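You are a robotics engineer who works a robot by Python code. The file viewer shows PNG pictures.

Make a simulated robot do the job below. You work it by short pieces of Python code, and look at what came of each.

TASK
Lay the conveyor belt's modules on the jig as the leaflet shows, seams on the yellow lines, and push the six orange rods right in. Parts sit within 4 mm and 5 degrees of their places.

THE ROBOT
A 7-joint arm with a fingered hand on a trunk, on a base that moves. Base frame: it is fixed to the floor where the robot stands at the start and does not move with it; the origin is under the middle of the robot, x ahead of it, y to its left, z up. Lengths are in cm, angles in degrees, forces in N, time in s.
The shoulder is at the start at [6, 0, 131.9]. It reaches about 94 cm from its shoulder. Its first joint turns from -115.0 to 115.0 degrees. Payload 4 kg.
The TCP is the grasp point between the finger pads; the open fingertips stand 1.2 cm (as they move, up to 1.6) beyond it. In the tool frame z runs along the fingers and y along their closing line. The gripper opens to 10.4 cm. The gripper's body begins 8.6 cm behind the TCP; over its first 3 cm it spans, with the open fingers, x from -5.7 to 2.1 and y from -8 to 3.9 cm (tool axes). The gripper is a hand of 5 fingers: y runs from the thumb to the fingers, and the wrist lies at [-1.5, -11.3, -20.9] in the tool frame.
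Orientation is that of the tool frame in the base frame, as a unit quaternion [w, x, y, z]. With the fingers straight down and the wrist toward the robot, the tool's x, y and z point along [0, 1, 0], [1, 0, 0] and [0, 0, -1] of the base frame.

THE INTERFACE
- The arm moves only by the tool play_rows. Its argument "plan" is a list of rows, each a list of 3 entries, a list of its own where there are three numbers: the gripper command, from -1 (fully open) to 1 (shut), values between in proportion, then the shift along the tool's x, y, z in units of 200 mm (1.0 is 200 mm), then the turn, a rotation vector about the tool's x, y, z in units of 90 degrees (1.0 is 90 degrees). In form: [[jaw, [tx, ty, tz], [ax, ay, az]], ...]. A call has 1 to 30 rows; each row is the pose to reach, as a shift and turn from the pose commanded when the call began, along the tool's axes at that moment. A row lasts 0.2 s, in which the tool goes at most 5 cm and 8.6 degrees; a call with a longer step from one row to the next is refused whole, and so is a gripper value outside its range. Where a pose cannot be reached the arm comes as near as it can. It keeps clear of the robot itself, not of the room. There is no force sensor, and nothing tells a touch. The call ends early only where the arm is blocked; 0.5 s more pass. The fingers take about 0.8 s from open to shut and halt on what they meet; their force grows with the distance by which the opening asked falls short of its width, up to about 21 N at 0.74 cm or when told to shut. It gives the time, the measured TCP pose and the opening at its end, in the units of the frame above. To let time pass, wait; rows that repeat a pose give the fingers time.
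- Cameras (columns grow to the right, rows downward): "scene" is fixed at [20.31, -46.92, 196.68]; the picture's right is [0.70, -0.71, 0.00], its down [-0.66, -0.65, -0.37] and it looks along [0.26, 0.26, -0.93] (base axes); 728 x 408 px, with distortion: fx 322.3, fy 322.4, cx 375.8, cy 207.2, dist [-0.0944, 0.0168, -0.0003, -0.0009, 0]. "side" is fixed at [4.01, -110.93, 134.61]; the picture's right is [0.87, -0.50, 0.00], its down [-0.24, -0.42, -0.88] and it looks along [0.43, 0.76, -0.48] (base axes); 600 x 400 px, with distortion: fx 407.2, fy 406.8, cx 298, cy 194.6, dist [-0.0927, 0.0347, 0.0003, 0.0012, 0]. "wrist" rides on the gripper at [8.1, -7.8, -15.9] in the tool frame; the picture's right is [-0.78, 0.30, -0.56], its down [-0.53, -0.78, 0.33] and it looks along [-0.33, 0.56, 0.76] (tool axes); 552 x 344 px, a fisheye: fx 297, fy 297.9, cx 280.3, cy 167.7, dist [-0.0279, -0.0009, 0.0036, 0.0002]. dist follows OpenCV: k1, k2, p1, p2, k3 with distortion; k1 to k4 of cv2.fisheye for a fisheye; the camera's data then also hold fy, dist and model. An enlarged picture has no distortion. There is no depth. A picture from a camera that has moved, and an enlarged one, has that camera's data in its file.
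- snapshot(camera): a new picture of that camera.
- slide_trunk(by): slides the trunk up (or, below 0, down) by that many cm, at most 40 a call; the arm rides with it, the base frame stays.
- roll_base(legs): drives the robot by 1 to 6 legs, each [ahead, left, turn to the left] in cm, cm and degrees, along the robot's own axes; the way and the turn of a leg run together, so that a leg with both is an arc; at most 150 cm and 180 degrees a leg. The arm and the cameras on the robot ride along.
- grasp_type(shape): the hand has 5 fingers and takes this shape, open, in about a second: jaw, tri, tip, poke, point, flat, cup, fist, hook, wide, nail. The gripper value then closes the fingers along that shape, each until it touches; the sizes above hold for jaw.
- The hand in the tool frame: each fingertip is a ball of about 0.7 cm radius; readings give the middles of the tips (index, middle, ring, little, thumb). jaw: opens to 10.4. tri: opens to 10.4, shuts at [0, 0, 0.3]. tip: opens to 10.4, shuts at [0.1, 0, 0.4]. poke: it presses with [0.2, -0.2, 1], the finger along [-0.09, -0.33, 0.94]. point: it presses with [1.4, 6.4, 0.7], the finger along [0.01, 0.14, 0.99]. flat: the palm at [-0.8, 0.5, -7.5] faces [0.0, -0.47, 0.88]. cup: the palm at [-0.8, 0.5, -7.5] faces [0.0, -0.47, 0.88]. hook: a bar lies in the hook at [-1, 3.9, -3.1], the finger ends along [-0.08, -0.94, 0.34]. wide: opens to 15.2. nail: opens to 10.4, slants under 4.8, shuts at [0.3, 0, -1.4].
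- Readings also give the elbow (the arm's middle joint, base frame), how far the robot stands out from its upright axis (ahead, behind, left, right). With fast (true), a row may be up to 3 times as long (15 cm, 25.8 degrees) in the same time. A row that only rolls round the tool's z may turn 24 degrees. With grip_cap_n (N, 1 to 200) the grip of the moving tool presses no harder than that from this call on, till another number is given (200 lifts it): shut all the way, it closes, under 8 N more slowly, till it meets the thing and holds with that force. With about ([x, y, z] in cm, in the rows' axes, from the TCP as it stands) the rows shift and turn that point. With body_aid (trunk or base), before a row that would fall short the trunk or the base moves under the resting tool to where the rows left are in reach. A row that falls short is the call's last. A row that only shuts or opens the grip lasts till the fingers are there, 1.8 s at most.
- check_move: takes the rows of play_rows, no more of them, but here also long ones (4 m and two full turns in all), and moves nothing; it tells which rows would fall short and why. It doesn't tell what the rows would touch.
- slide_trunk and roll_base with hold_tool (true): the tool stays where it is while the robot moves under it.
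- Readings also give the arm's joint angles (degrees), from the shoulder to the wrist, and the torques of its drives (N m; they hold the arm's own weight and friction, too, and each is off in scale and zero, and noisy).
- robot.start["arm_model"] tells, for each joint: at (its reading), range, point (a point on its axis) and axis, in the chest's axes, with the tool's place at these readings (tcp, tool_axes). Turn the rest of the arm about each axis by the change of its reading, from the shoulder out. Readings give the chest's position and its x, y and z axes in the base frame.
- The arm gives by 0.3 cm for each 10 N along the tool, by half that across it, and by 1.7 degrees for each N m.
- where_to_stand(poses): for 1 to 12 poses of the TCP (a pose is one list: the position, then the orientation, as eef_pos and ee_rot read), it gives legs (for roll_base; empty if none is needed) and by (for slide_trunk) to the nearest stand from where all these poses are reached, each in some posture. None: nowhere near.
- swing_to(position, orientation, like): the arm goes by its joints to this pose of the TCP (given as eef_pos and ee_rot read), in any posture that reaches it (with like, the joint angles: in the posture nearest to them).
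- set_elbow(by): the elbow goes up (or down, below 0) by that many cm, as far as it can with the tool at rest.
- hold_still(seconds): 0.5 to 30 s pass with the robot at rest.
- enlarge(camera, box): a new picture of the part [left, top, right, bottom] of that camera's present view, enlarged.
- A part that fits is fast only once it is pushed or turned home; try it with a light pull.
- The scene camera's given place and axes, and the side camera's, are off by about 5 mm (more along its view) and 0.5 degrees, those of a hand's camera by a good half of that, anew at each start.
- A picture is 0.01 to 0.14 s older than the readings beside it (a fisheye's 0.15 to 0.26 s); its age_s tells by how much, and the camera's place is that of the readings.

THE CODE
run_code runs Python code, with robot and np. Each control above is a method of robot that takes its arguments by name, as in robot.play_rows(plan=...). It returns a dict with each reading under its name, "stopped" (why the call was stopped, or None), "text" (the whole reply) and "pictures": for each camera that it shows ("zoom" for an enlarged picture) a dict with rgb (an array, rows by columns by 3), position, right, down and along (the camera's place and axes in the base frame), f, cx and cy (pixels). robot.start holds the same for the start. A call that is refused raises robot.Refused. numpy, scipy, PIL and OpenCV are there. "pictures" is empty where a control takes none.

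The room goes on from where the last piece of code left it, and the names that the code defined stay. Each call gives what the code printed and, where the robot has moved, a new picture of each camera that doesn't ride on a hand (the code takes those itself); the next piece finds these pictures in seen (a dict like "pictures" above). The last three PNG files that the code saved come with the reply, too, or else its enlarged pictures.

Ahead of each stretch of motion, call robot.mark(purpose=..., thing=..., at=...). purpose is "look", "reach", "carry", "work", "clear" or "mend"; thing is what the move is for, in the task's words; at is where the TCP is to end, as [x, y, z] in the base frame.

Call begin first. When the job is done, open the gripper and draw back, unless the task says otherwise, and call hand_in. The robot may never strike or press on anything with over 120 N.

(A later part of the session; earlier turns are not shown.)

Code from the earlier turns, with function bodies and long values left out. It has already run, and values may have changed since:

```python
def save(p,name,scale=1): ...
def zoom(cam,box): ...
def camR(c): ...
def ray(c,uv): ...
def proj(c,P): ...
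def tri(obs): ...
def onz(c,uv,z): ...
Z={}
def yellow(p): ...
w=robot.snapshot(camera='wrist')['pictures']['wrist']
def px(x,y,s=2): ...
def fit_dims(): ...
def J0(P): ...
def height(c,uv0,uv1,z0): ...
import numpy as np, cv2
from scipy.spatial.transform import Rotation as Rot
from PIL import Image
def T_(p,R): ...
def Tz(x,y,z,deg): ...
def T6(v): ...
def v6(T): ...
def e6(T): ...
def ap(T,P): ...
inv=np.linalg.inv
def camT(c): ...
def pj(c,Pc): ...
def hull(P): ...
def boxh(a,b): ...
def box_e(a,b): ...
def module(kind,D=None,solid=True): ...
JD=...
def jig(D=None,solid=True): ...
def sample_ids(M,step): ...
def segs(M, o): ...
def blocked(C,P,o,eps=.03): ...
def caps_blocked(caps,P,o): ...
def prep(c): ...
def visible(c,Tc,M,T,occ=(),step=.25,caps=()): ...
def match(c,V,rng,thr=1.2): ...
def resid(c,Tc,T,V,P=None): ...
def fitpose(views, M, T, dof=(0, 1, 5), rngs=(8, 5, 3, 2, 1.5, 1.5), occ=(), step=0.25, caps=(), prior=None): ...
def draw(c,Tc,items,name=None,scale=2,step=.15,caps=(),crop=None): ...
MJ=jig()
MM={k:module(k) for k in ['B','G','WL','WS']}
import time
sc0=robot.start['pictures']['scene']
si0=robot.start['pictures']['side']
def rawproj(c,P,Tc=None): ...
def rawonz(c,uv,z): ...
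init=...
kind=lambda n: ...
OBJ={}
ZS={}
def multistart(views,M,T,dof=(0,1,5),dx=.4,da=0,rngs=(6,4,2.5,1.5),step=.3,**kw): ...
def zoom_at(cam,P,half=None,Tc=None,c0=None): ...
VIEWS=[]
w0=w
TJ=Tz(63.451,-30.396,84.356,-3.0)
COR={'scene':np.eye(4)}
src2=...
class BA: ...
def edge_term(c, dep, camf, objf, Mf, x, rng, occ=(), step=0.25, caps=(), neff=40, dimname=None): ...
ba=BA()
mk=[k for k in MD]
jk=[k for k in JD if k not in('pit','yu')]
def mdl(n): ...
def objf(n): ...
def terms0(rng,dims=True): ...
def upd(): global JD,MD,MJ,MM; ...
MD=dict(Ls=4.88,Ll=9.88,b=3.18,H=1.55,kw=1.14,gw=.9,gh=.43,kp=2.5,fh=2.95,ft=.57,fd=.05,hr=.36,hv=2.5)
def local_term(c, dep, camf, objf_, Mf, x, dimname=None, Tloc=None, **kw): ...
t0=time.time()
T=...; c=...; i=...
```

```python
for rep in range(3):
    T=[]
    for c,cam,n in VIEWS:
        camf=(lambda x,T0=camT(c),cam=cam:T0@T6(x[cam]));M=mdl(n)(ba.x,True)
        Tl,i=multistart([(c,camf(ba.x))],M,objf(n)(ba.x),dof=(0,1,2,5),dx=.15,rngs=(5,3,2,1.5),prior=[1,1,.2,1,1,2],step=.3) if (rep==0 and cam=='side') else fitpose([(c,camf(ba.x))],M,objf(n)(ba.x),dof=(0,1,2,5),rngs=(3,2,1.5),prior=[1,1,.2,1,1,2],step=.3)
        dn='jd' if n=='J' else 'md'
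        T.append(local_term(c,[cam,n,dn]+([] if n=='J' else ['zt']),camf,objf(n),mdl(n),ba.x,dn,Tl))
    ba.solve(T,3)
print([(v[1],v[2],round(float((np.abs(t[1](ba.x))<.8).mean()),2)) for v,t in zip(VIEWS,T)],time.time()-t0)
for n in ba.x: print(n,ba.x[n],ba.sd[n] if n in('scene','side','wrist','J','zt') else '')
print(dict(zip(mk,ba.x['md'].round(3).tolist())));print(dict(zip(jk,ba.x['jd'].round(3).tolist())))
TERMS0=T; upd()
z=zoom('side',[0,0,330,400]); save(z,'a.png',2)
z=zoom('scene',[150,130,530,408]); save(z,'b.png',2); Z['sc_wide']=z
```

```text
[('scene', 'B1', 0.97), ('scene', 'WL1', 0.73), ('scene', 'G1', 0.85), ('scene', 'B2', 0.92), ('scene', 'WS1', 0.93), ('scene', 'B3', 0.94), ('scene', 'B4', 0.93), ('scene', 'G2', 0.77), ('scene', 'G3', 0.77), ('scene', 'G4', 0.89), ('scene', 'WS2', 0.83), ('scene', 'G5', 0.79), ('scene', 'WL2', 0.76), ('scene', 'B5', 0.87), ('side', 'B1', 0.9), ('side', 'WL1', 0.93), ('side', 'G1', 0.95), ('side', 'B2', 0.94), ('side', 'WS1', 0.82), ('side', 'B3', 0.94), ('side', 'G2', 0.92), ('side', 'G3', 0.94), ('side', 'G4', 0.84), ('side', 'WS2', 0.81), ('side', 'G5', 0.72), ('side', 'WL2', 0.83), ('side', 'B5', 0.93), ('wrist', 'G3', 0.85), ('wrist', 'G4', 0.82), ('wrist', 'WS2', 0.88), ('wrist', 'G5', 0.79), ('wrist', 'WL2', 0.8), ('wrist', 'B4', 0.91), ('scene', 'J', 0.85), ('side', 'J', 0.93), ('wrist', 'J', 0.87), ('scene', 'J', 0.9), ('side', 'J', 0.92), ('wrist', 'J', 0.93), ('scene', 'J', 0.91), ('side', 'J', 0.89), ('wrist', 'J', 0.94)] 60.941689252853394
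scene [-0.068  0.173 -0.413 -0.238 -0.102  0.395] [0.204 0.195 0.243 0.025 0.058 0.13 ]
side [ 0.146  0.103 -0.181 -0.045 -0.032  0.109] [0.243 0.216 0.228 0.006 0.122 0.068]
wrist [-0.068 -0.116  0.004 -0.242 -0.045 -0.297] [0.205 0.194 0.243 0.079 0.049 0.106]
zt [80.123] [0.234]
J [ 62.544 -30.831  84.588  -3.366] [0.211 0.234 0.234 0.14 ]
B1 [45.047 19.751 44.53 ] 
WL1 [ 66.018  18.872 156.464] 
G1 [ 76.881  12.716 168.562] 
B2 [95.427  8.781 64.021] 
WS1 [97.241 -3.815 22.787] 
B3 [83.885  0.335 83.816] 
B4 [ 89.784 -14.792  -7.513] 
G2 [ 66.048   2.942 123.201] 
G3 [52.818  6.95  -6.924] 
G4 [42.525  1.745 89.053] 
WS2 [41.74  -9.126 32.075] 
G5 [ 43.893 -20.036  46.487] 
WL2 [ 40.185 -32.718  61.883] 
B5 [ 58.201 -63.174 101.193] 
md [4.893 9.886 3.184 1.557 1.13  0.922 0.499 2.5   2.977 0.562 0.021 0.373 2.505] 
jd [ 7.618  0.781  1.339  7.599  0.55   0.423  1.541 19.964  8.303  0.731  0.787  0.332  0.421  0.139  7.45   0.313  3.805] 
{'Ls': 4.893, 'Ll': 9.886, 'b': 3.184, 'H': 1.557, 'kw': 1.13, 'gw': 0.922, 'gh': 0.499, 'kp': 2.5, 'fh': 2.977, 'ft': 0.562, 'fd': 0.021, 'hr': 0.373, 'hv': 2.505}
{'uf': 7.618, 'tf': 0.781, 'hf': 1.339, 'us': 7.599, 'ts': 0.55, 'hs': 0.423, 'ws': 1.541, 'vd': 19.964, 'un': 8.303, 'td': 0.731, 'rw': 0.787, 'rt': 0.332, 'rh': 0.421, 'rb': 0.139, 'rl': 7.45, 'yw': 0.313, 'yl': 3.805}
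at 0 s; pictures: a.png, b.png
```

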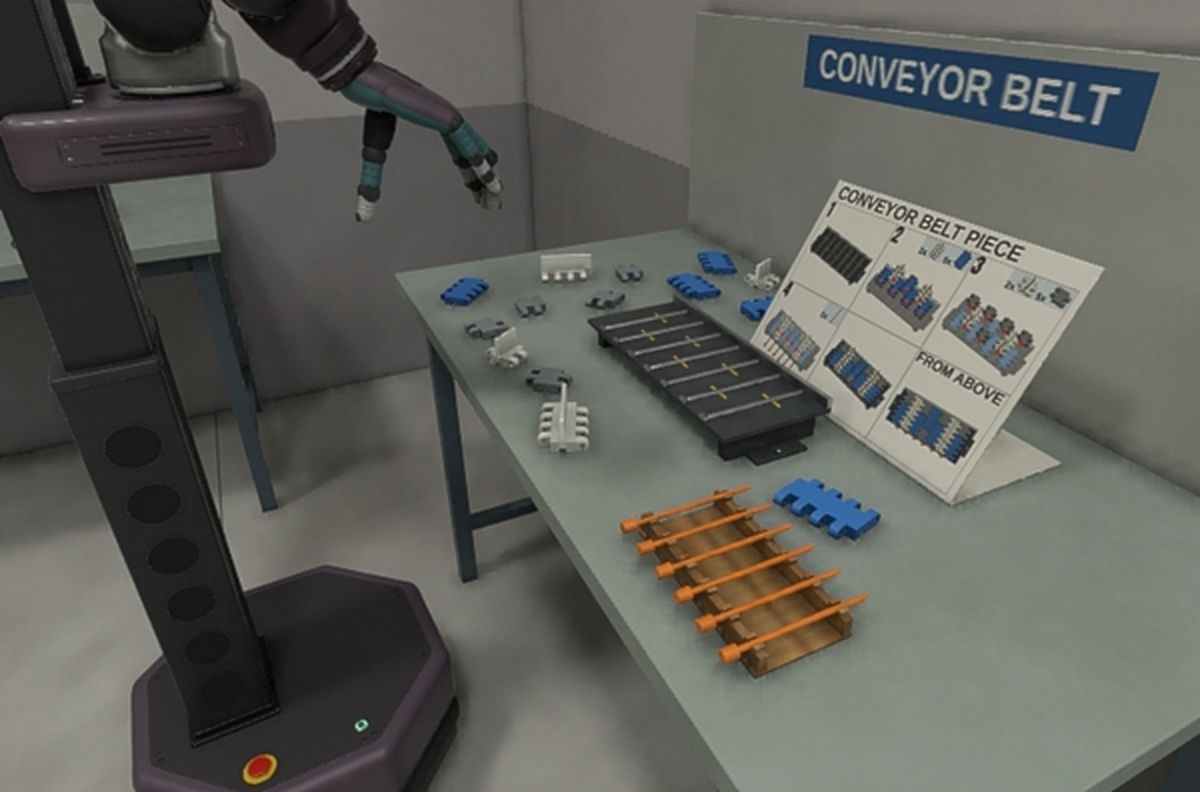

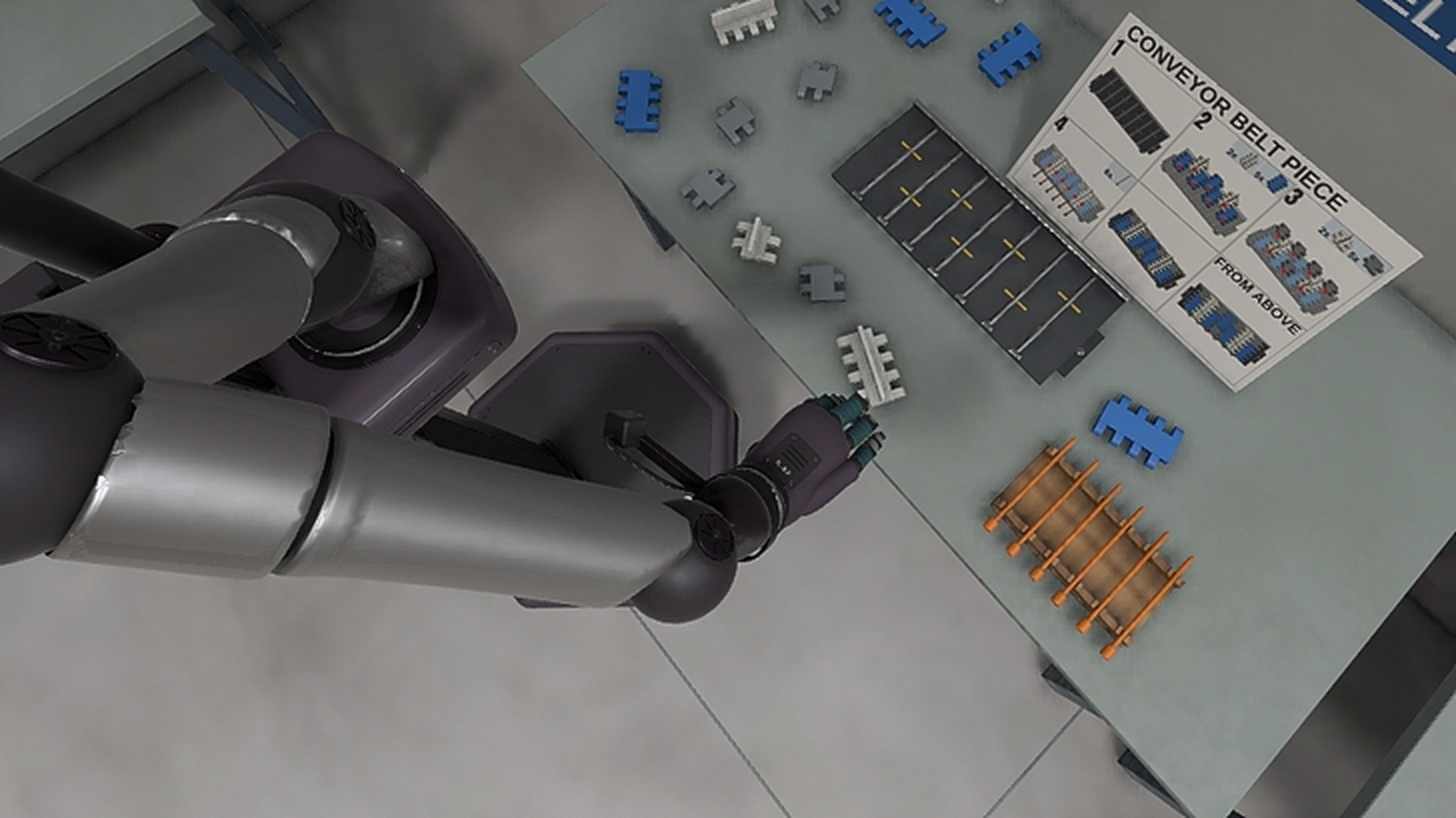

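```python
def corr(c,cam):
    T=camT(c)@T6(ba.x[cam]);d=dict(c);d.update(position=T[:3,3],right=T[:3,0],down=T[:3,1],along=T[:3,2]);return d
cs=corr(z,'scene'); ci=corr(zoom('side',[0,0,330,400]),'side')
print('table corner L',onz(cs,px(522,67),80.12),onz(ci,px(396,274),80.12),'R',onz(cs,px(1200,816),80.12))
print('left leg foot',onz(ci,px(463,582),0),onz(ci,px(478,578),0))
print('right leg',onz(cs,px(1042,675),0),onz(cs,px(1118,762),0))
for n,a,b in [('leaf TL',(1129,12),(839,180)),('leaf TR',(1423,257),(1104,267)),('leaf BR',(1236,391),(948,503))]:
    print(n,tri([(cs,px(*a)),(ci,px(*b))]))
print('leaf BL',onz(cs,px(1007,176),80.5),'panel',onz(ci,px(688,230),80.12),onz(ci,px(1199,492),80.12))
c1=corr(zoom('side',[290,235,450,355]),'side'); c2=corr(zoom('scene',[415,260,515,370]),'scene')
hs=[((147,227),(463,412)),((203,299),(521,475)),((264,380),(579,538)),((329,463),(637,602)),((403,562),(700,670)),((483,664),(762,738))]
tp=[((580,88),(689,181)),((649,152),(748,239)),((723,220),(807,298)),((799,291),(864,356)),((889,373),(927,420)),((982,461),(990,483))]
ROD0=[]
for h,t in zip(hs,tp):
    a=tri([(c1,px(*h[0])),(c2,px(*h[1]))]);b=tri([(c1,px(*t[0])),(c2,px(*t[1]))]);d=b[0]-a[0];ROD0.append((a[0],b[0]))
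    print(a[0],b[0],np.linalg.norm(d),np.degrees(np.arctan2(d[1],d[0])),round(a[1][0],2),round(b[1][0],2))
```

```text
table corner L [36.617 37.576 80.12 ] [36.763 37.716 80.12 ] R [ 29.315 -94.29   80.12 ]
left leg foot [40.416 32.016  0.   ] [44.169 31.497  0.   ]
right leg [ 33.226 -89.924   0.   ] [  31.858 -110.054    0.   ]
leaf TL (array([ 88.989, -28.325, 106.61 ]), [np.float64(0.04471852420040673), np.float64(0.04471852420038991)])
leaf TR (array([ 86.069, -70.309, 106.728]), [np.float64(0.012118052929784308), np.float64(0.01211805292978098)])
leaf BR (array([ 71.46 , -69.186,  80.569]), [np.float64(0.12989476961415777), np.float64(0.12989476961415028)])
leaf BL [ 74.26  -27.516  80.5  ] panel [104.4    32.403  80.12 ] [ 99.253 -82.101  80.12 ]
[ 35.471 -56.864  82.9  ] [ 51.524 -57.788  82.851] 16.080115961069442 -3.2924821444485977 0.03 0.04
[ 35.216 -60.658  83.009] [ 51.332 -61.603  82.852] 16.143848875025263 -3.3544861527604355 0.01 0.0
[ 34.999 -64.403  82.943] [ 51.126 -65.389  82.86 ] 16.157547463387797 -3.4980358907993447 0.0 0.0
[ 34.754 -68.093  83.01 ] [ 50.91  -69.019  82.838] 16.183102266287015 -3.278384866110401 0.01 0.0
[ 34.526 -71.99   82.948] [ 50.685 -72.956  82.85 ] 16.18775115671932 -3.42276558169689 0.02 0.02
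[ 34.295 -75.773  82.986] [ 50.473 -76.776  82.811] 16.21012087200892 -3.544726330905296 0.01 0.01
at 0 s; pictures: 071_zoom.png, 072_zoom.png, 073_zoom.png
```

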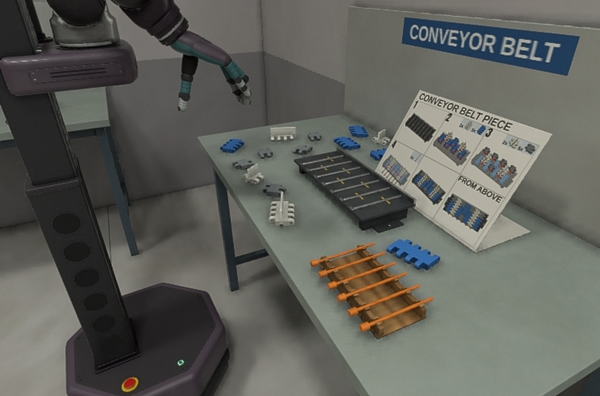

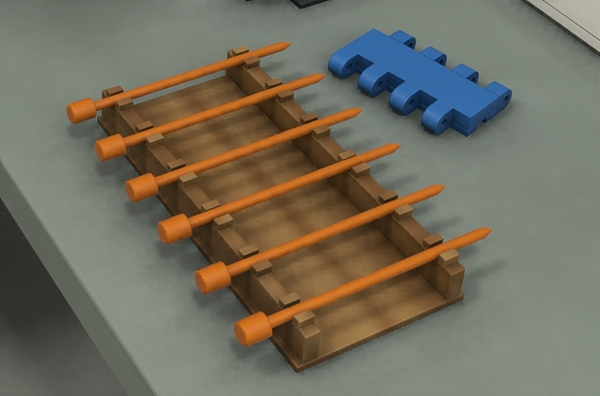

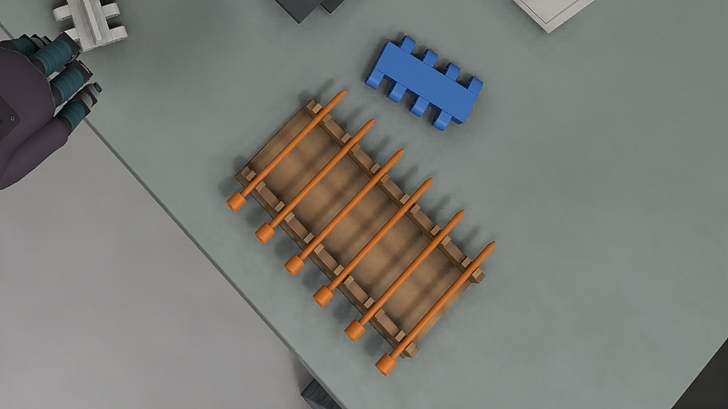

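```python
AM=robot.start['arm_model']
AX=np.array(AM['axis']);AX/=np.linalg.norm(AX,axis=1)[:,None];PT=np.array(AM['point']);Q0=np.array(AM['at']);RG=np.array(AM['range'])
_R=np.array(AM['tool_axes']).T;U,_,V_=np.linalg.svd(_R);TT0=T_(AM['tcp'],U@V_)
def fk(q,full=False):
    T=np.eye(4);ax=[];pt=[]
    for i in range(7):
        ax.append(T[:3,:3]@AX[i]);pt.append(T[:3,:3]@PT[i]+T[:3,3])
        R=cv2.Rodrigues(AX[i]*np.radians(q[i]-Q0[i]))[0];T=T@T_(PT[i]-R@PT[i],R)
    T=T@TT0
    return (T,np.array(ax),np.array(pt)) if full else T
def ik(Tg,q,n=60,mid=.3):
    q=np.array(q,float)
    for k in range(n):
        T,ax,pt=fk(q,True);e=np.r_[Tg[:3,3]-T[:3,3],20*cv2.Rodrigues(Tg[:3,:3]@T[:3,:3].T)[0].ravel()]
        J=np.vstack([np.cross(ax,T[:3,3]-pt).T,20*ax.T])
        Jp=J.T@inv(J@J.T+1.0*np.eye(6));c=(q-RG.mean(1))/(RG[:,1]-RG[:,0])*2
        dq=Jp@e+(np.eye(7)-np.linalg.pinv(J)@J)@(-mid*c**3*(k<n-10))
        dq*=min(1,.3/max(np.abs(dq).max(),1e-9));q=np.clip(q+np.degrees(dq),RG[:,0],RG[:,1])
    T=fk(q);return q,np.linalg.norm(Tg[:3,3]-T[:3,3])+20*np.linalg.norm(cv2.Rodrigues(Tg[:3,:3]@T[:3,:3].T)[0])
RD=np.array([[0,1,0],[1,0,0],[0,0,-1.]]).T
def hand(x,y,z,psi,lean=0,pitch=0):
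    # psi: heading of the tool's y; lean about tool y; pitch about tool x
    return T_([x,y,z],Rot.from_euler('z',psi,degrees=True).as_matrix()@RD@Rot.from_euler('YX',[lean,pitch],degrees=True).as_matrix())
PS=dict(B1=hand(45,19.8,81.3,44.5),WL1=hand(66,18.9,83.5,66.5),B2=hand(95.4,8.8,81.3,64),B3=hand(83.9,.3,81.3,83.8),B4=hand(89.8,-14.8,81.3,-7.5),WL2=hand(40.2,-32.7,83.5,-28.1),B5=hand(58.2,-63.2,81.3,-78.8),
 G1=hand(76.9,12.7,81.3,-11.4),WS1a=hand(97.2,-3.8,83.5,112.8,-25),WS1b=hand(97.2,-3.8,83.5,-67.2,25),G2=hand(66,2.9,81.3,-56.8),G3=hand(52.8,7,81.3,-6.9),G4=hand(42.5,1.7,81.3,89),WS2=hand(41.7,-9.1,83.5,-57.9),G5=hand(43.9,-20,81.3,46.5),
 J1=hand(61,-16,86,-3.4),J7=hand(59,-46,86,-3.4),J2l=hand(65.6,-21,88,86.6),J2r=hand(65.6,-21,88,-93.4),J6r=hand(64.5,-41,88,-93.4),R1=hand(38,-57,83,-93.4),R6=hand(37,-76,83,-93.4),I1=hand(41,-17,85.4,-93.4),I6=hand(40,-42,85.4,-93.4))
print(PS['WS1a'][:3,2],PS['WS1b'][:3,2])
for st in [(0,0,131.9),(18,-15,118),(20,-15,125),(22,-18,122),(15,-20,112)]:
    Ti=inv(Tz(st[0],st[1],st[2],0));print(st)
    for n,Tg in PS.items():
        w_=ap(Ti@Tg,[-1.5,-11.3,-20.9]);az=-np.degrees(np.arctan2(w_[1],w_[0]-6))
        q,e=ik(Ti@Tg,[np.clip(az,-100,100),50,0,90,0,30,0])
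        print('  ',n,q.round(0),round(e,2),'dist',round(np.linalg.norm(w_-[6,0,0]),1))
```

```text
[ 0.39   0.164 -0.906] [ 0.39   0.164 -0.906]
(0, 0, 131.9)
   B1 [ -5.  83.  13. 100. -19. -33. -22.] 0.0 dist 45.0
   WL1 [ 13. 100.  49.  49. -24.  28. -69.] 0.0 dist 63.7
   B2 [-19. 134.  39.   2.   9. 115. -69.] 97.88 dist 90.8
   B3 [ -12.  130.   48.    2.    1.  115. -104.] 75.04 dist 84.4
   B4 [ 10. 127.   4.   2.   1.  52.  -6.] 51.28 dist 79.6
   WL2 [ 48.  78.  -3.  97. -27. -34.   8.] 0.0 dist 46.2
   B5 [ 55. 125. -30.   2.  -3.  56.  50.] 43.9 dist 77.4
   G1 [-21. 104. -30.  29.  10.  18.  39.] 0.0 dist 67.9
   WS1a [ -17.  128.   58.    2.    0.  115. -145.] 91.11 dist 94.8
   WS1b [ 12. 124. -47.   2.  -2.  68. 103.] 61.92 dist 83.1
   G2 [-37. 102. -51.  57.  29.  28.  76.] 0.0 dist 61.5
   G3 [-20.  82.  -9.  96.  14. -32.  14.] 0.0 dist 46.7
   G4 [ 54.  99.  45.  91. -47.  29. -90.] 0.0 dist 49.0
   WS2 [-21.  82. -19. 111.  40. -27.  40.] 0.0 dist 39.6
   G5 [ 77.  97.  43.  84. -31.  23. -89.] 0.0 dist 52.1
   J1 [ 32.  79.  14.  82. -14. -13. -15.] 0.0 dist 53.0
   J7 [ 58.  99.  36.  31.  -3.  31. -64.] 0.0 dist 67.5
   J2l [  23.  114.   42.    2.   -7.   97. -122.] 20.35 dist 72.3
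   J2r [-11.  97. -53.  48.  24.  47.  88.] 0.0 dist 63.8
   J6r [ 19. 102. -45.  21.   8.  50.  81.] 0.0 dist 68.8
   R1 [ 37.  96. -39.  55.  25.  11.  43.] 0.0 dist 62.0
   R6 [ 72. 124. -29.   2.  -2.  54.  46.] 42.51 dist 76.6
   I1 [-30.  89. -40. 104.  51.   9.  64.] 0.0 dist 43.1
   I6 [ 15.  87. -37.  84.  35.   2.  44.] 0.0 dist 51.9
(18, -15, 118)
   B1 [-47.  58.  14. 123.  24. -41. -18.] 0.0 dist 33.3
   WL1 [ -7.  65.  31.  96. -18.  -2. -33.] 0.0 dist 47.1
   B2 [-12. 105.  35.   2.  -0.  60. -67.] 8.88 dist 70.8
   B3 [ 18.  88.  52.  54. -21.  47. -81.] 0.0 dist 62.3
   B4 [-5. 70. -8. 72.  3.  1.  9.] 0.0 dist 56.6
   WL2 [ 52.  61. -13. 147. -29. -66.  -5.] 0.0 dist 20.1
   B5 [ 33.  68. -25.  87.  14.  -2.  28.] 0.0 dist 50.8
   G1 [-59.  74. -37.  82.  16.   9.  49.] 0.0 dist 52.8
   WS1a [  -4.  107.   49.    2.   -3.   85. -134.] 19.69 dist 72.3
   WS1b [-38.  94. -62.  48.  34.  34.  95.] 0.0 dist 64.1
   G2 [-74.  77. -48.  97.  24.  30.  87.] 0.0 dist 46.3
   G3 [-53.  57.  -2. 126.  55. -37.   4.] 0.0 dist 32.1
   G4 [ 13.  64.  23. 137. -43. -24. -51.] 0.0 dist 25.9
   WS2 [-94.  66. -32. 143.  55.   2.  75.] 0.0 dist 22.6
   G5 [ 53.  60.   5. 138. -71. -35. -32.] 0.0 dist 25.0
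   J1 [  5.  47.   1. 133.  -0. -37.  -1.] 0.0 dist 28.0
   J7 [ 85.  61.  39. 108. -25.   0. -41.] 0.0 dist 41.2
   J2l [ 61.  72.  56.  96. -26.  47. -93.] 0.0 dist 46.7
   J2r [-51.  71. -57. 106.  31.  37.  82.] 0.0 dist 42.1
   J6r [-19.  68. -52. 104.  29.  21.  60.] 0.0 dist 43.3
   R1 [ 44.  58. -24. 118.   7. -23.  34.] 0.0 dist 36.2
   R6 [ 65.  66. -17.  81.   7.  -1.  19.] 0.0 dist 53.0
   I1 [-74.  64. -39. 143.  49.  15.  88.] 0.0 dist 22.1
   I6 [ 20.  53. -24. 139.  25. -31.  37.] 0.0 dist 24.7
(20, -15, 125)
   B1 [-48.  72.  16. 117.  22. -50. -17.] 0.0 dist 36.5
   WL1 [-11.  73.  26.  94. -22. -10. -30.] 0.0 dist 48.1
   B2 [-13. 111.  38.   2.  -0.  55. -71.] 9.3 dist 70.8
   B3 [ 19.  96.  53.  53. -25.  42. -84.] 0.0 dist 62.6
   B4 [-5. 78. -8. 71.  5. -5.  9.] 0.0 dist 57.1
   WL2 [ 57.  78. -11. 138. -29. -73. -11.] 0.0 dist 25.0
   B5 [ 36.  77. -22.  83.  16.  -9.  27.] 0.0 dist 52.3
   G1 [-61.  84. -38.  80.  25.   5.  47.] 0.0 dist 53.8
   WS1a [  -3.  112.   51.    2.   -3.   81. -138.] 18.85 dist 72.1
   WS1b [-39. 102. -64.  46.  37.  31.  99.] 0.0 dist 64.4
   G2 [-75.  87. -45.  94.  31.  27.  89.] 0.0 dist 47.8
   G3 [-51.  71.   4. 120.  51. -46.  10.] 0.0 dist 35.1
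   G4 [  4.  78.  14. 130. -42. -36. -54.] 0.0 dist 29.4
   WS2 [-49.  74.   7. 135.  75. -43.  46.] 0.0 dist 26.7
   G5 [ 48.  76.  -3. 131. -65. -45. -40.] 0.0 dist 29.1
   J1 [  5.  63.   1. 130.  -1. -49.  -1.] 0.0 dist 29.8
   J7 [ 83.  70.  32. 105. -47.  -7. -24.] 0.0 dist 42.5
   J2l [ 62.  81.  52.  96. -33.  42. -93.] 0.0 dist 46.9
   J2r [-51.  80. -52. 106.  40.  32.  81.] 0.0 dist 42.3
   J6r [-16.  76. -47. 103.  38.  13.  57.] 0.0 dist 43.5
   R1 [ 47.  71. -23. 113.   6. -30.  39.] 0.0 dist 38.8
   R6 [ 68.  76. -16.  77.   1.  -6.  25.] 0.0 dist 54.9
   I1 [-65.  75. -22. 138.  68.   2.  78.] 0.0 dist 25.3
   I6 [ 27.  69. -18. 133.  23. -42.  42.] 0.0 dist 27.7
(22, -18, 122)
   B1 [-51.  67.  19. 118.  31. -48. -22.] 0.0 dist 36.4
   WL1 [-17.  68.  24.  96. -17. -10. -27.] 0.0 dist 46.9
   B2 [ -6.  98.  39.  23.  -7.  42. -65.] 0.0 dist 68.7
   B3 [ 19.  91.  52.  62. -27.  38. -77.] 0.0 dist 60.0
   B4 [-11.  73. -11.  79.   6.  -7.  12.] 0.0 dist 54.2
   WL2 [ 62.  77. -11. 146. -31. -79. -17.] 0.0 dist 20.7
   B5 [ 35.  71. -22.  94.  14. -13.  27.] 0.0 dist 47.7
   G1 [-67.  80. -39.  82.  21.   9.  54.] 0.0 dist 52.8
   WS1a [   6.  102.   59.   16.  -16.   66. -132.] 0.0 dist 69.3
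   WS1b [-46.  98. -64.  54.  39.  32.  98.] 0.0 dist 62.5
   G2 [-79.  82. -45.  96.  26.  31.  94.] 0.0 dist 46.9
   G3 [-54.  65.   8. 121.  62. -46.   3.] 0.0 dist 34.5
   G4 [ -6.  73.  15. 135. -35. -41. -50.] 0.0 dist 26.7
   WS2 [-105.   73.  -27.  137.   48.    8.   98.] 0.0 dist 25.8
   G5 [ 47.  74.  -3. 139. -59. -48. -47.] 0.0 dist 24.6
   J1 [ -7.  57.  -4. 136.   3. -50.   6.] 0.0 dist 26.4
   J7 [ 73.  59.  19. 114. -59. -19.  -2.] 0.0 dist 38.0
   J2l [ 62.  76.  53. 104. -32.  38. -89.] 0.0 dist 43.1
   J2r [-57.  75. -54. 110.  37.  34.  84.] 0.0 dist 39.9
   J6r [-22.  71. -48. 111.  37.  13.  57.] 0.0 dist 39.7
   R1 [ 46.  66. -25. 121.   3. -34.  40.] 0.0 dist 34.3
   R6 [ 68.  69. -17.  87.  -7. -10.  31.] 0.0 dist 50.7
   I1 [-80.  70. -27. 141.  55.  13.  98.] 0.0 dist 23.4
   I6 [ 25.  66. -18. 142.  23. -46.  44.] 0.0 dist 23.0
(15, -20, 112)
   B1 [-55.  47.   7. 117.  33. -25. -22.] 0.0 dist 36.5
   WL1 [-13.  60.  31.  87. -11.   8. -34.] 0.0 dist 50.9
   B2 [-19. 106.  32.   2.   1.  71. -60.] 27.46 dist 73.7
   B3 [  9.  83.  48.  46. -14.  52. -79.] 0.0 dist 64.5
   B4 [-12.  67. -12.  67.   3.  11.  15.] 0.0 dist 58.5
   WL2 [ 39.  43.  -6. 152. -15. -57.  -2.] 5.73 dist 14.4
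   B5 [ 21.  60. -31.  94.  15.   3.  33.] 0.0 dist 47.7
   G1 [-57.  70. -36.  73.   4.  22.  57.] 0.0 dist 56.6
   WS1a [ -11.  104.   52.    2.   -6.   92. -128.] 31.15 dist 74.3
   WS1b [-34.  90. -59.  33.  23.  46. 102.] 0.0 dist 67.2
   G2 [-72.  70. -48.  89.  14.  41.  93.] 0.0 dist 50.0
   G3 [-90.  58. -42. 120.  34.  -1.  41.] 0.0 dist 35.1
   G4 [ 13.  54.  38. 135. -36. -12. -44.] 0.0 dist 26.9
   WS2 [-102.   54.  -47.  138.   15.   21.  106.] 0.0 dist 25.0
   G5 [ 53.  48.  21. 145. -57. -25. -30.] 0.0 dist 21.1
   J1 [-16.  35. -10. 131.   4. -22.   8.] 0.0 dist 29.3
   J7 [ 78.  49.  39. 114. -18.  -0. -35.] 0.0 dist 38.1
   J2l [ 54.  65.  58.  95. -19.  48. -88.] 0.0 dist 47.2
   J2r [-55.  64. -60. 100.  21.  49.  90.] 0.0 dist 45.1
   J6r [-28.  62. -58. 102.  22.  32.  68.] 0.0 dist 43.9
   R1 [ 30.  47. -30. 127.  16. -17.  31.] 0.0 dist 31.4
   R6 [ 55.  55. -22.  94.   8.  -0.  22.] 0.0 dist 47.8
   I1 [-88.  53. -54. 139.  24.  34. 108.] 0.0 dist 24.6
   I6 [-12.  45. -44. 144.  33. -12.  42.] 0.0 dist 21.8
at 0 s; pictures: none, as the robot has not moved
```

```python
def pq(T):
    q=Rot.from_matrix(T[:3,:3]).as_quat();return [round(float(v),4) for v in [*T[:3,3],q[3],q[0],q[1],q[2]]]
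for names in [['B1','WL1','B2','B3','B4','WL2','B5','G1','WS1b','J1','J7','J2r'],['G3','G4','WS2','G5','J1','J7','J6r','R1','R6','I1','I6']]:
    r=robot.where_to_stand(poses=[pq(PS[n]) for n in names]);print(r['text'])
print('chest',tri([(cs,px(517,330)),(ci,px(270,150))]),onz(cs,px(325,132),116),onz(cs,px(500,310),116),onz(cs,px(400,170),116))
c=corr(zoom('scene',[360,55,470,135]),'scene');save(c,'a.png',2);Z['panel']=c
```

```text
legs: [[30.0, -7.5, 0.0]]
by: 0.0
legs: [[7.5, -22.5, 0.0]]
by: 0.0
chest (array([ 13.543, -10.619, 115.666]), [np.float64(0.20802016612330324), np.float64(0.20802016612330276)]) [ 12.533  20.046 116.   ] [ 13.446  -8.024 116.   ] [ 15.406  10.932 116.   ]
at 0 s; pictures: scene, side, a.png
```

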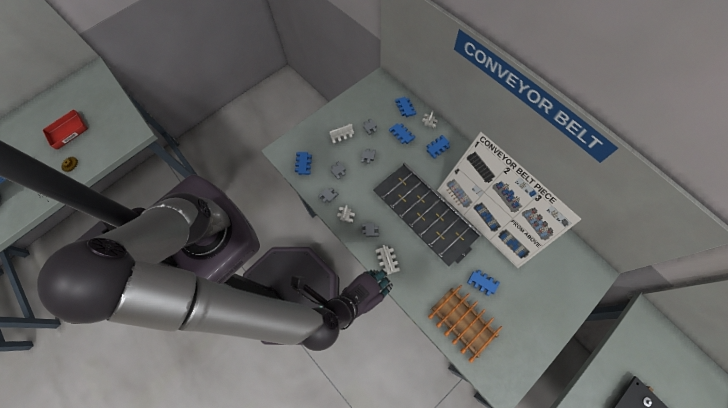

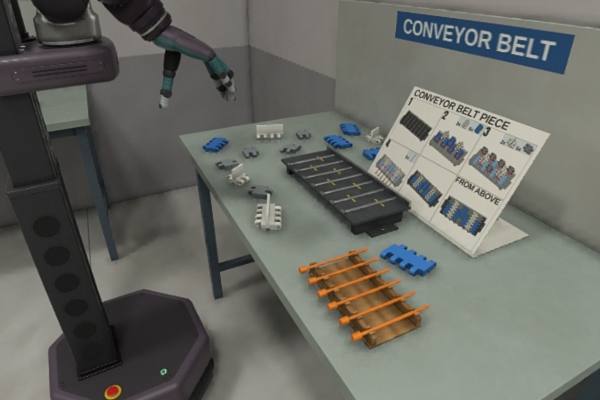

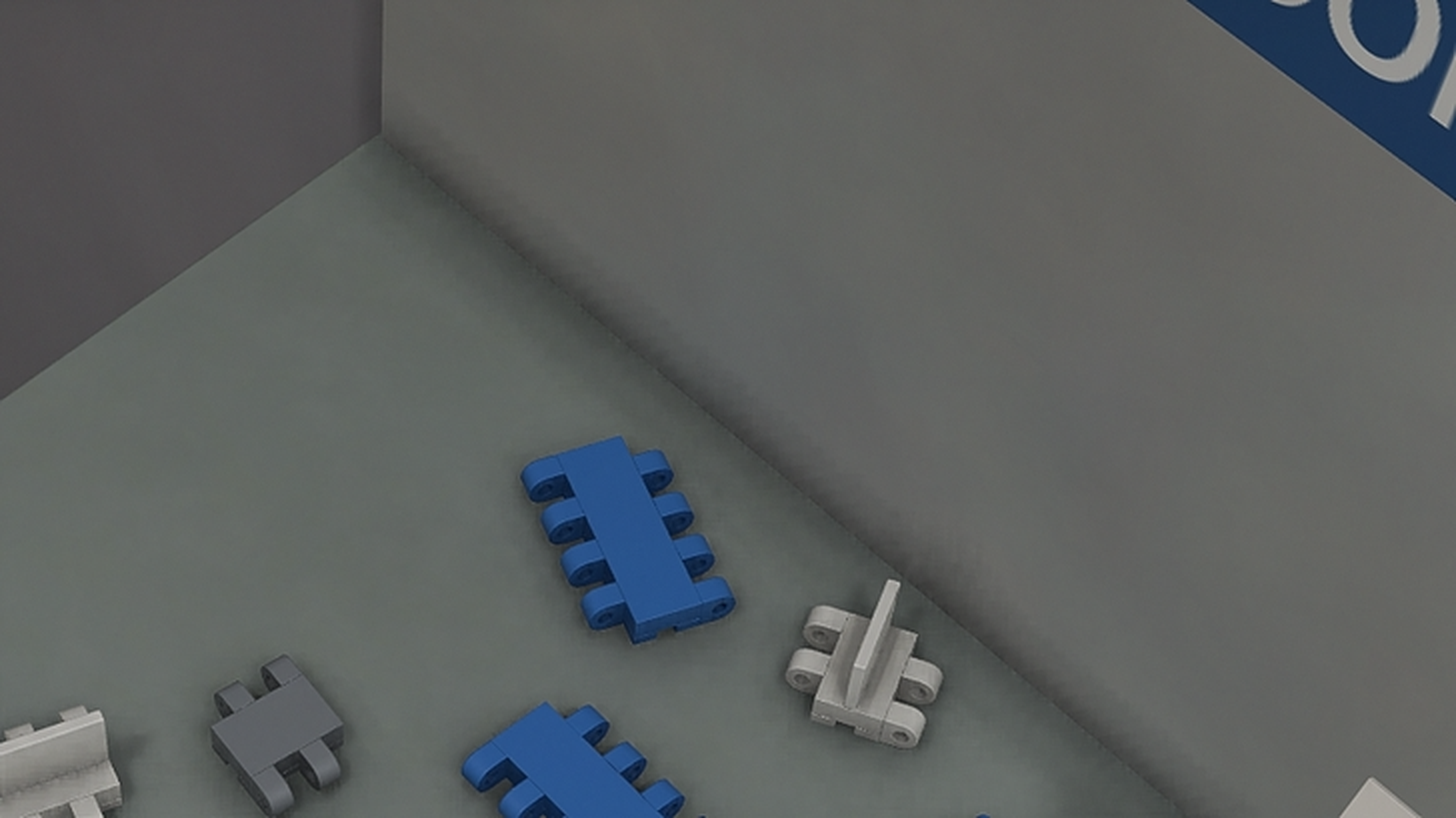

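```python
print('panel',onz(c,px(382,135),80.12),onz(c,px(700,407),80.12),onz(c,px(1180,810),80.12))
src3=r'''
from scipy.interpolate import CubicSpline
from scipy.spatial.transform import RotationSpline, Slerp
from scipy.ndimage import gaussian_filter1d
def Tof(r):
    q=r['ee_rot'];return T_(r['eef_pos'],Rot.from_quat([q[1],q[2],q[3],q[0]]).as_matrix())
S=dict(cmd=None,last=None,g=-1.,gmax=10.4,log=[])
def gcmd(gap): return float(np.clip(1-2*gap/S['gmax'],-1,1))
def up(T,dz): T=T.copy();T[2,3]+=dz;return T
def path(way,gs=None,vmax=4.4,wmax=7.8,acc=1.5,blend=3.,vend=None):
    """way: poses after the present commanded one; gs: jaw value at each; returns list of (jaw, pose)"""
    W=[S['cmd']]+list(way);G=[S['g']]+(list(gs) if gs is not None else [S['g']]*len(way))
    P=np.array([w[:3,3] for w in W]);R=Rot.from_matrix([w[:3,:3] for w in W])
    L=np.array([max(np.linalg.norm(P[i+1]-P[i]),np.degrees((R[i].inv()*R[i+1]).magnitude())*vmax/wmax*.6,1e-3) for i in range(len(W)-1)]);s=np.r_[0,np.cumsum(L)]
    n=600;x=np.linspace(0,s[-1],n);q=R.as_quat()
    for i in range(1,len(q)):
        if q[i]@q[i-1]<0:q[i]*=-1
    Pd=np.stack([np.interp(x,s,P[:,k]) for k in range(3)],1);qd=Slerp(s,R)(np.clip(x,0,s[-1])).as_quat()
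    for i in range(1,n):
        if qd[i]@qd[i-1]<0:qd[i]*=-1
    X=np.c_[Pd,qd,np.interp(x,s,G)];Y=X.copy()
    for i in range(n):   # round the corners, less so near both ends
        h=min(blend,.6*x[i],.6*(s[-1]-x[i]));k=int(h/(x[1]-x[0]))
        if k>0:
            w_=np.hanning(2*k+3)[1:-1];Y[i]=(w_/w_.sum())@X[i-k:i+k+1]
    Rd=Rot.from_quat(Y[:,3:7]);dl=np.maximum(np.linalg.norm(np.diff(Y[:,:3],axis=0),axis=1),np.degrees((Rd[:-1].inv()*Rd[1:]).magnitude())*vmax/wmax)+1e-9
    l=np.r_[0,np.cumsum(dl)];ae=acc if vend is None else vend
    v=np.minimum(vmax,np.minimum(np.sqrt(2*acc*l),np.sqrt(2*ae*(l[-1]-l))));t=np.r_[0,np.cumsum(dl/np.maximum((v[1:]+v[:-1])/2,1e-6))]
    N=max(1,int(np.ceil(t[-1])));out=[]
    for tt in np.linspace(0,t[-1],N+1)[1:]:
        y=np.array([np.interp(tt,t,Y[:,k]) for k in range(8)]);out.append((float(np.clip(y[7],-1,1)),T_(y[:3],Rot.from_quat(y[3:7]).as_matrix())))
    return out
def rows(seq,T0=None):
    Ti=inv(S['cmd'] if T0 is None else T0);o=[]
    for g,T in seq:
        v=v6(Ti@T);o.append([round(g,4),[round(float(a),5) for a in v[:3]/20],[round(float(a),5) for a in v[3:]/90]])
    return o
def note(r):
    S['last']=r;S['T']=Tof(r);S['log'].append((S['cmd'].copy(),S['T'],r['joint angles'],r['joint torques']))
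def state():
    r=S['last'];d=S['T'][:3,3]-S['cmd'][:3,3];dr=np.degrees(Rot.from_matrix(S['T'][:3,:3]@S['cmd'][:3,:3].T).as_rotvec())
    print('t',r['t'],'stop',r['stopped'],'pos',r['eef_pos'],'err',d,dr,'gap',r['finger_gap'],'q',r['joint angles'],'chest',r['chest position'])
def play(seq,**kw):
    for i in range(0,len(seq),30):
        part=seq[i:i+30];r=robot.play_rows(plan=rows(part),**kw);S['cmd']=part[-1][1].copy();S['g']=part[-1][0];note(r)
        if r['stopped'] or 'short' in r['text']:
            print(r['text']);state();raise RuntimeError('stopped')
    state();return r
def check(seq):
    k=max(1,int(np.ceil(len(seq)/30)));sq=seq[::-1][::k][::-1]
    r=robot.check_move(plan=rows(sq));print(len(seq),'rows:',r['text'][:600]);return r
'''
open('mot.py','w').write(src3); exec(src3)
S['cmd']=T_([24.0,-37.5,114.1],RD);note(robot.start)
ZT=80.12
def objT(n): return objf(n)(ba.x)
e=e6(objT('B1'))
hov=hand(e[0],e[1],ZT+1.5+4,e[5])
seq=path([hand(44,-14,102,15),up(hov,4),hov],blend=8);check(seq)
for g,T in seq: print(e6(T)[:3])
```

```text
panel [105.346  33.788  80.12 ] [103.85   11.777  80.12 ] [102.11  -18.075  80.12 ]
20 rows: every row is in reach
fingertips at the last pose, as now bent (base frame): [[48.8, 24.3, 85.3], [50.0, 23.2, 85.2], [51.2, 22.0, 85.6], [52.1, 20.8, 87.5], [40.8, 15.7, 85.4]]
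[ 24.426 -36.999 113.842]
[ 25.703 -35.499 113.07 ]
[ 27.831 -32.999 111.782]
[ 30.405 -29.974 110.225]
[ 32.98  -26.948 108.667]
[ 35.555 -23.923 107.109]
[ 38.13  -20.898 105.552]
[ 40.697 -17.866 103.993]
[ 42.928 -14.601 102.411]
[ 44.    -10.801 100.844]
[44.223 -6.807 99.362]
[44.347 -2.803 97.893]
[44.472  1.202 96.424]
[44.596  5.206 94.955]
[44.72   9.211 93.486]
[44.845 13.215 92.017]
[44.969 17.215 90.538]
[45.047 19.748 88.442]
[45.047 19.751 86.326]
[45.047 19.751 85.62 ]
at 0 s; pictures: scene, side
```

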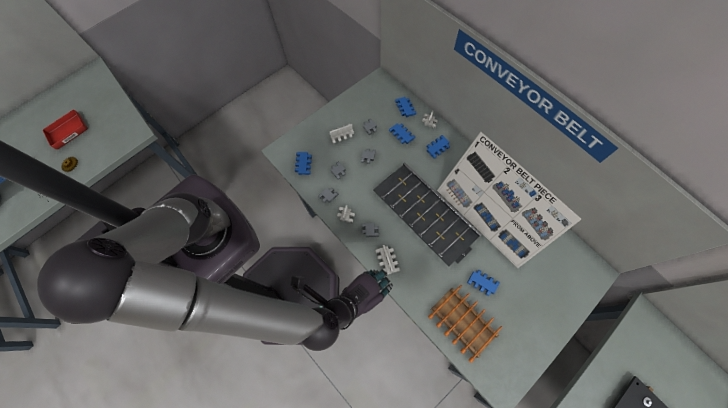

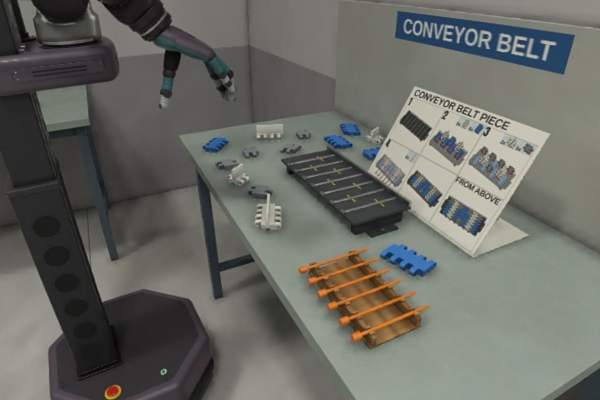

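```python
TIPV=[]
def tipshots(cams=('wrist',)):
    r=S['last'];tips=np.array(r['fingertips']);W=ap(S['T'],tips);o=[]
    for cam in cams:
        c0=robot.snapshot(camera='wrist')['pictures']['wrist'] if cam=='wrist' else None
        for idx in ([0,1,2],[4]):
            o.append((zoom_at(cam,W[idx],c0=c0),cam,S['T'].copy(),tips,idx))
    return o
TIPV+=tipshots(('wrist','side'))
TCAM=inv(S['T'])@camT(w0);print(e6(TCAM))
robot.mark(purpose='reach',thing='long blue module for row 1',at=[float(e[0]),float(e[1]),ZT+1.5])
r=robot.grasp_type(shape='wide');note(r);print(r['text']);S['gmax']=15.2;S['g']=-1.
g=gcmd(12.0)
seq=path([hand(44,-14,102,15),up(hov,4),hov],[-.8,g,g],blend=8);r=play(seq);print(r['text'])
w=robot.snapshot(camera='wrist')['pictures']['wrist'];save(w,'a.png',2)
```

```text
[  8.061  -7.874 -15.938  23.952  33.871 159.423]
t: 0.9
eef_pos: [24.01, -37.45, 113.95]
ee_rot: [-0.001, 0.707, 0.708, 0.0]
finger_gap: 14.96
shape: wide
fingertips: [[0.64, 8.24, -1.29], [-1.08, 8.27, -1.23], [-2.86, 8.09, -1.47], [-4.59, 7.47, -3.43], [0.03, -8.31, -1.53]]
joint angles: [109.2, 35.0, 35.7, 111.2, 29.7, 35.9, -103.7]
joint torques: [-0.21, -14.46, 3.0, -5.26, 0.83, 0.28, -0.22]
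elbow: [-0.52, -19.08, 160.61]
trunk travel left (down, up): [-89.9, 9.1]
robot x, y, heading: [-0.15, 0.17, 0.1]
stands out: [33.6, 27.6, 27.6, 44.4]
chest position: [0.04, -0.07, 131.9]
chest axes: [[1.0, 0.0, 0.0], [0.0, 1.0, 0.0008], [0.0, -0.0008, 1.0]]
t 5.8 stop None pos [44.98, 19.88, 85.53] err [-0.067  0.129 -0.09 ] [ 0.15   0.061 -0.07 ] gap 12.03 q [35.5, 104.3, 54.1, 105.9, 25.3, -36.6, -116.4] chest [0.22, 0.12, 131.91]
t: 5.8
eef_pos: [44.98, 19.88, 85.53]
ee_rot: [-0.001, 0.387, 0.922, 0.001]
finger_gap: 12.03
shape: wide
fingertips: [[0.58, 6.75, -0.15], [-1.09, 6.65, -0.06], [-2.73, 6.84, -0.48], [-4.32, 6.36, -2.38], [0.05, -6.65, -0.31]]
joint angles: [35.5, 104.3, 54.1, 105.9, 25.3, -36.6, -116.4]
joint torques: [-0.33, -15.74, 7.03, 2.75, -0.24, 0.43, -0.22]
elbow: [33.43, -19.7, 123.11]
joints allow a turn about the tool's z of: [10.0, -190.0]
trunk travel left (down, up): [-89.9, 9.1]
robot x, y, heading: [-0.15, 0.17, 0.1]
stands out: [53.7, 27.6, 27.6, 27.6]
chest position: [0.22, 0.12, 131.91]
chest axes: [[1.0, 0.0, -0.0015], [0.0, 1.0, -0.0003], [0.0015, 0.0003, 1.0]]
at 6 s; pictures: scene, side, a.png
```

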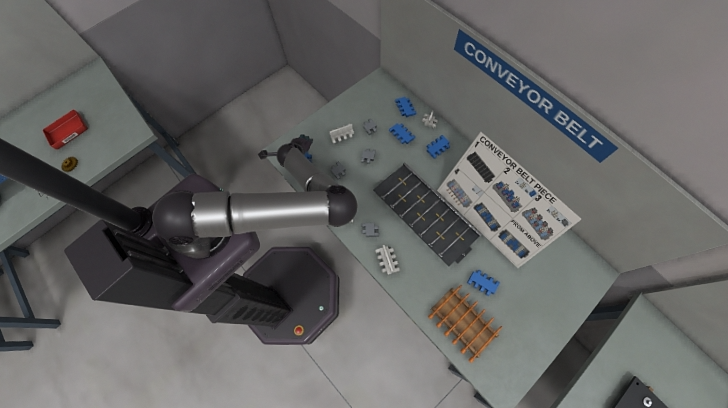

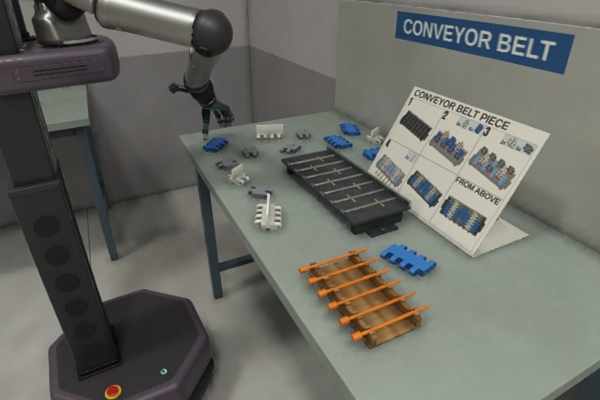

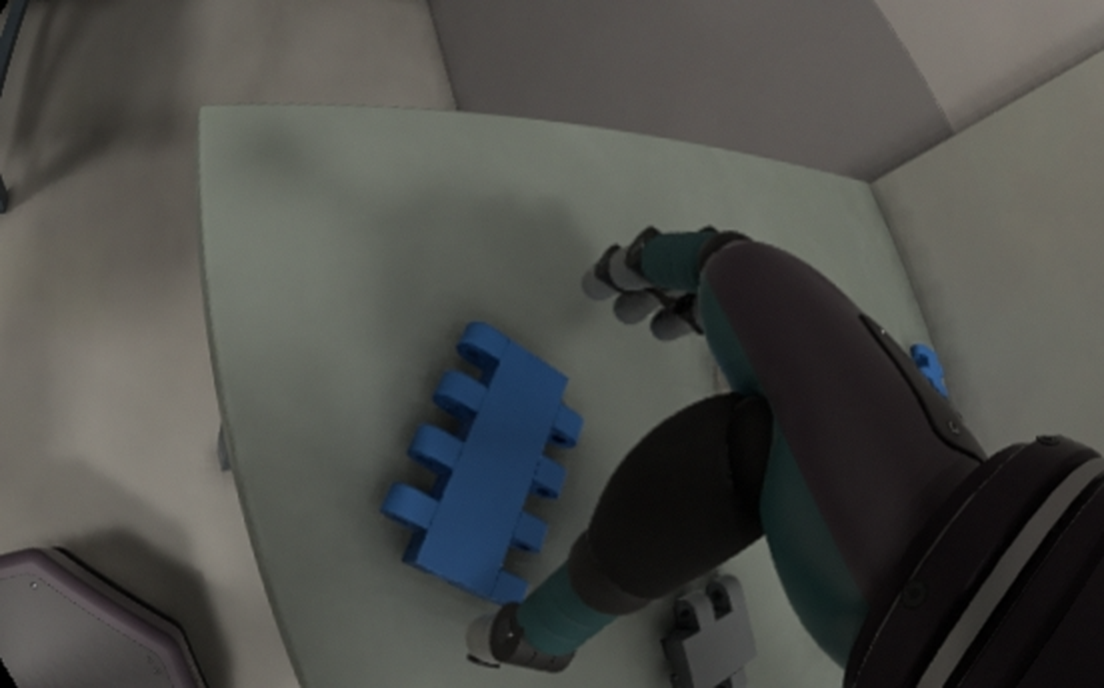

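```python
def wcam(c): return camT(c)@T6(ba.x['wrist'])
def hcaps(T=None,tips=None):
    T=S['T'] if T is None else T;tips=np.array(S['last']['fingertips']) if tips is None else tips
    th=tips[4];cm=np.array([.3,-3.3,-11.5]);u=(cm-th);u/=np.linalg.norm(u)
    C=[(th,th+[0,0,-2.3],.95),(th+[0,0,-2.3],th+u*5.5+[0,-.2,0],1.2),(th+u*5.8+[0,-.3,0],cm,1.9)]
    mc=np.array([[1.2,1.3,-8.6],[-.9,1.9,-8.4],[-2.9,1.8,-8.5],[-4.6,1.3,-9.]])
    for t,m in zip(tips[:4],mc):
        d=t-m;L=np.linalg.norm(d);h=np.sqrt(max(4.95**2-(L/2)**2,0))*.75;n=np.array([0,d[2],-d[1]]);n/=np.linalg.norm(n)
        k=(t+m)/2+n*h;C+=[(t,k,.9),(k,m,1.15),(m,np.array([m[0]*.6-.5,-5,-14.5]),1.5)]
    return [(ap(T,a),ap(T,b),r) for a,b,r in C]
def drawcaps(im,c,Tc,caps,scale=2):
    for a,b,r in caps:
        for t in np.linspace(0,1,5):
            P=ap(inv(Tc),[a+(b-a)*t]);u=(pj(c,P)[0]+.5)*scale-.5
            if P[0,2]>1 and np.abs(u).max()<1e4: cv2.circle(im,(int(u[0]),int(u[1])),int(scale*c['f']*r/P[0,2]),(0,255,255),1,cv2.LINE_AA)
    return im
def corners(n,T,m=0):
    L=5 if kind(n) in('B','WL') else 2.5
    return ap(T,[[u,v,w_] for u in(-L-m,L+m) for v in(-3.3-m,3.3+m) for w_ in(0,1.6)]+([[u,0,4.6] for u in(-L,L)] if n[0]=='W' else []))
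c=zoom_at('wrist',corners('B1',objT('B1')),Tc=wcam(w),c0=w)
T,i=fitpose([(c,wcam(c))],MM['B'],objT('B1'),dof=(0,1,2,5),rngs=(16,10,6,4,2.5,1.5),caps=hcaps());print(e6(T),i,c['f'])
T6d,i=fitpose([(c,wcam(c))],MM['B'],T,dof=range(6),rngs=(3,2,1.5),caps=hcaps());print(e6(T6d),i)
draw(c,wcam(c),[(MM['B'],T6d)],'a.png',caps=hcaps());CB1=c
c2=zoom('wrist',[200,90,430,344]);Image.fromarray(drawcaps(cv2.resize(c2['rgb'],None,fx=2,fy=2),c2,wcam(c2),hcaps())).save('b.png')
tv=tipshots(('wrist','side'));TIPV+=tv
ims=[]
for c,cam,Tt,tips,idx in TIPV:
    Tc=camT(c)@T6(ba.x[cam]);im=c['rgb'].copy()
    for j in idx:
        P=ap(inv(Tc)@Tt,[tips[j]]);u=pj(c,P)[0];cv2.circle(im,(int(u[0]*16),int(u[1]*16)),int(16*c['f']*.7/P[0,2]),(255,0,0),1,cv2.LINE_AA,4)
    u=pj(c,ap(inv(Tc)@Tt,[tips[idx].mean(0)]))[0].astype(int);im=np.pad(im,((200,200),(200,200),(0,0)));ims.append(im[u[1]+20:u[1]+380,u[0]+20:u[0]+380])
Image.fromarray(np.vstack([np.hstack(ims[:4]),np.hstack(ims[4:])])).save('c.png')
```

```text
[45.371 19.917 80.045  0.     0.    44.518] {'n': 418, 'inl': 0.85, 'rms': 0.32, 'sc': 288.29519182664296} 915.9
[45.365 19.913 80.057 -0.138  0.137 44.467] {'n': 418, 'inl': 0.85, 'rms': 0.3, 'sc': 292.16864151126754}
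at 6 s; pictures: a.png, b.png, c.png
```

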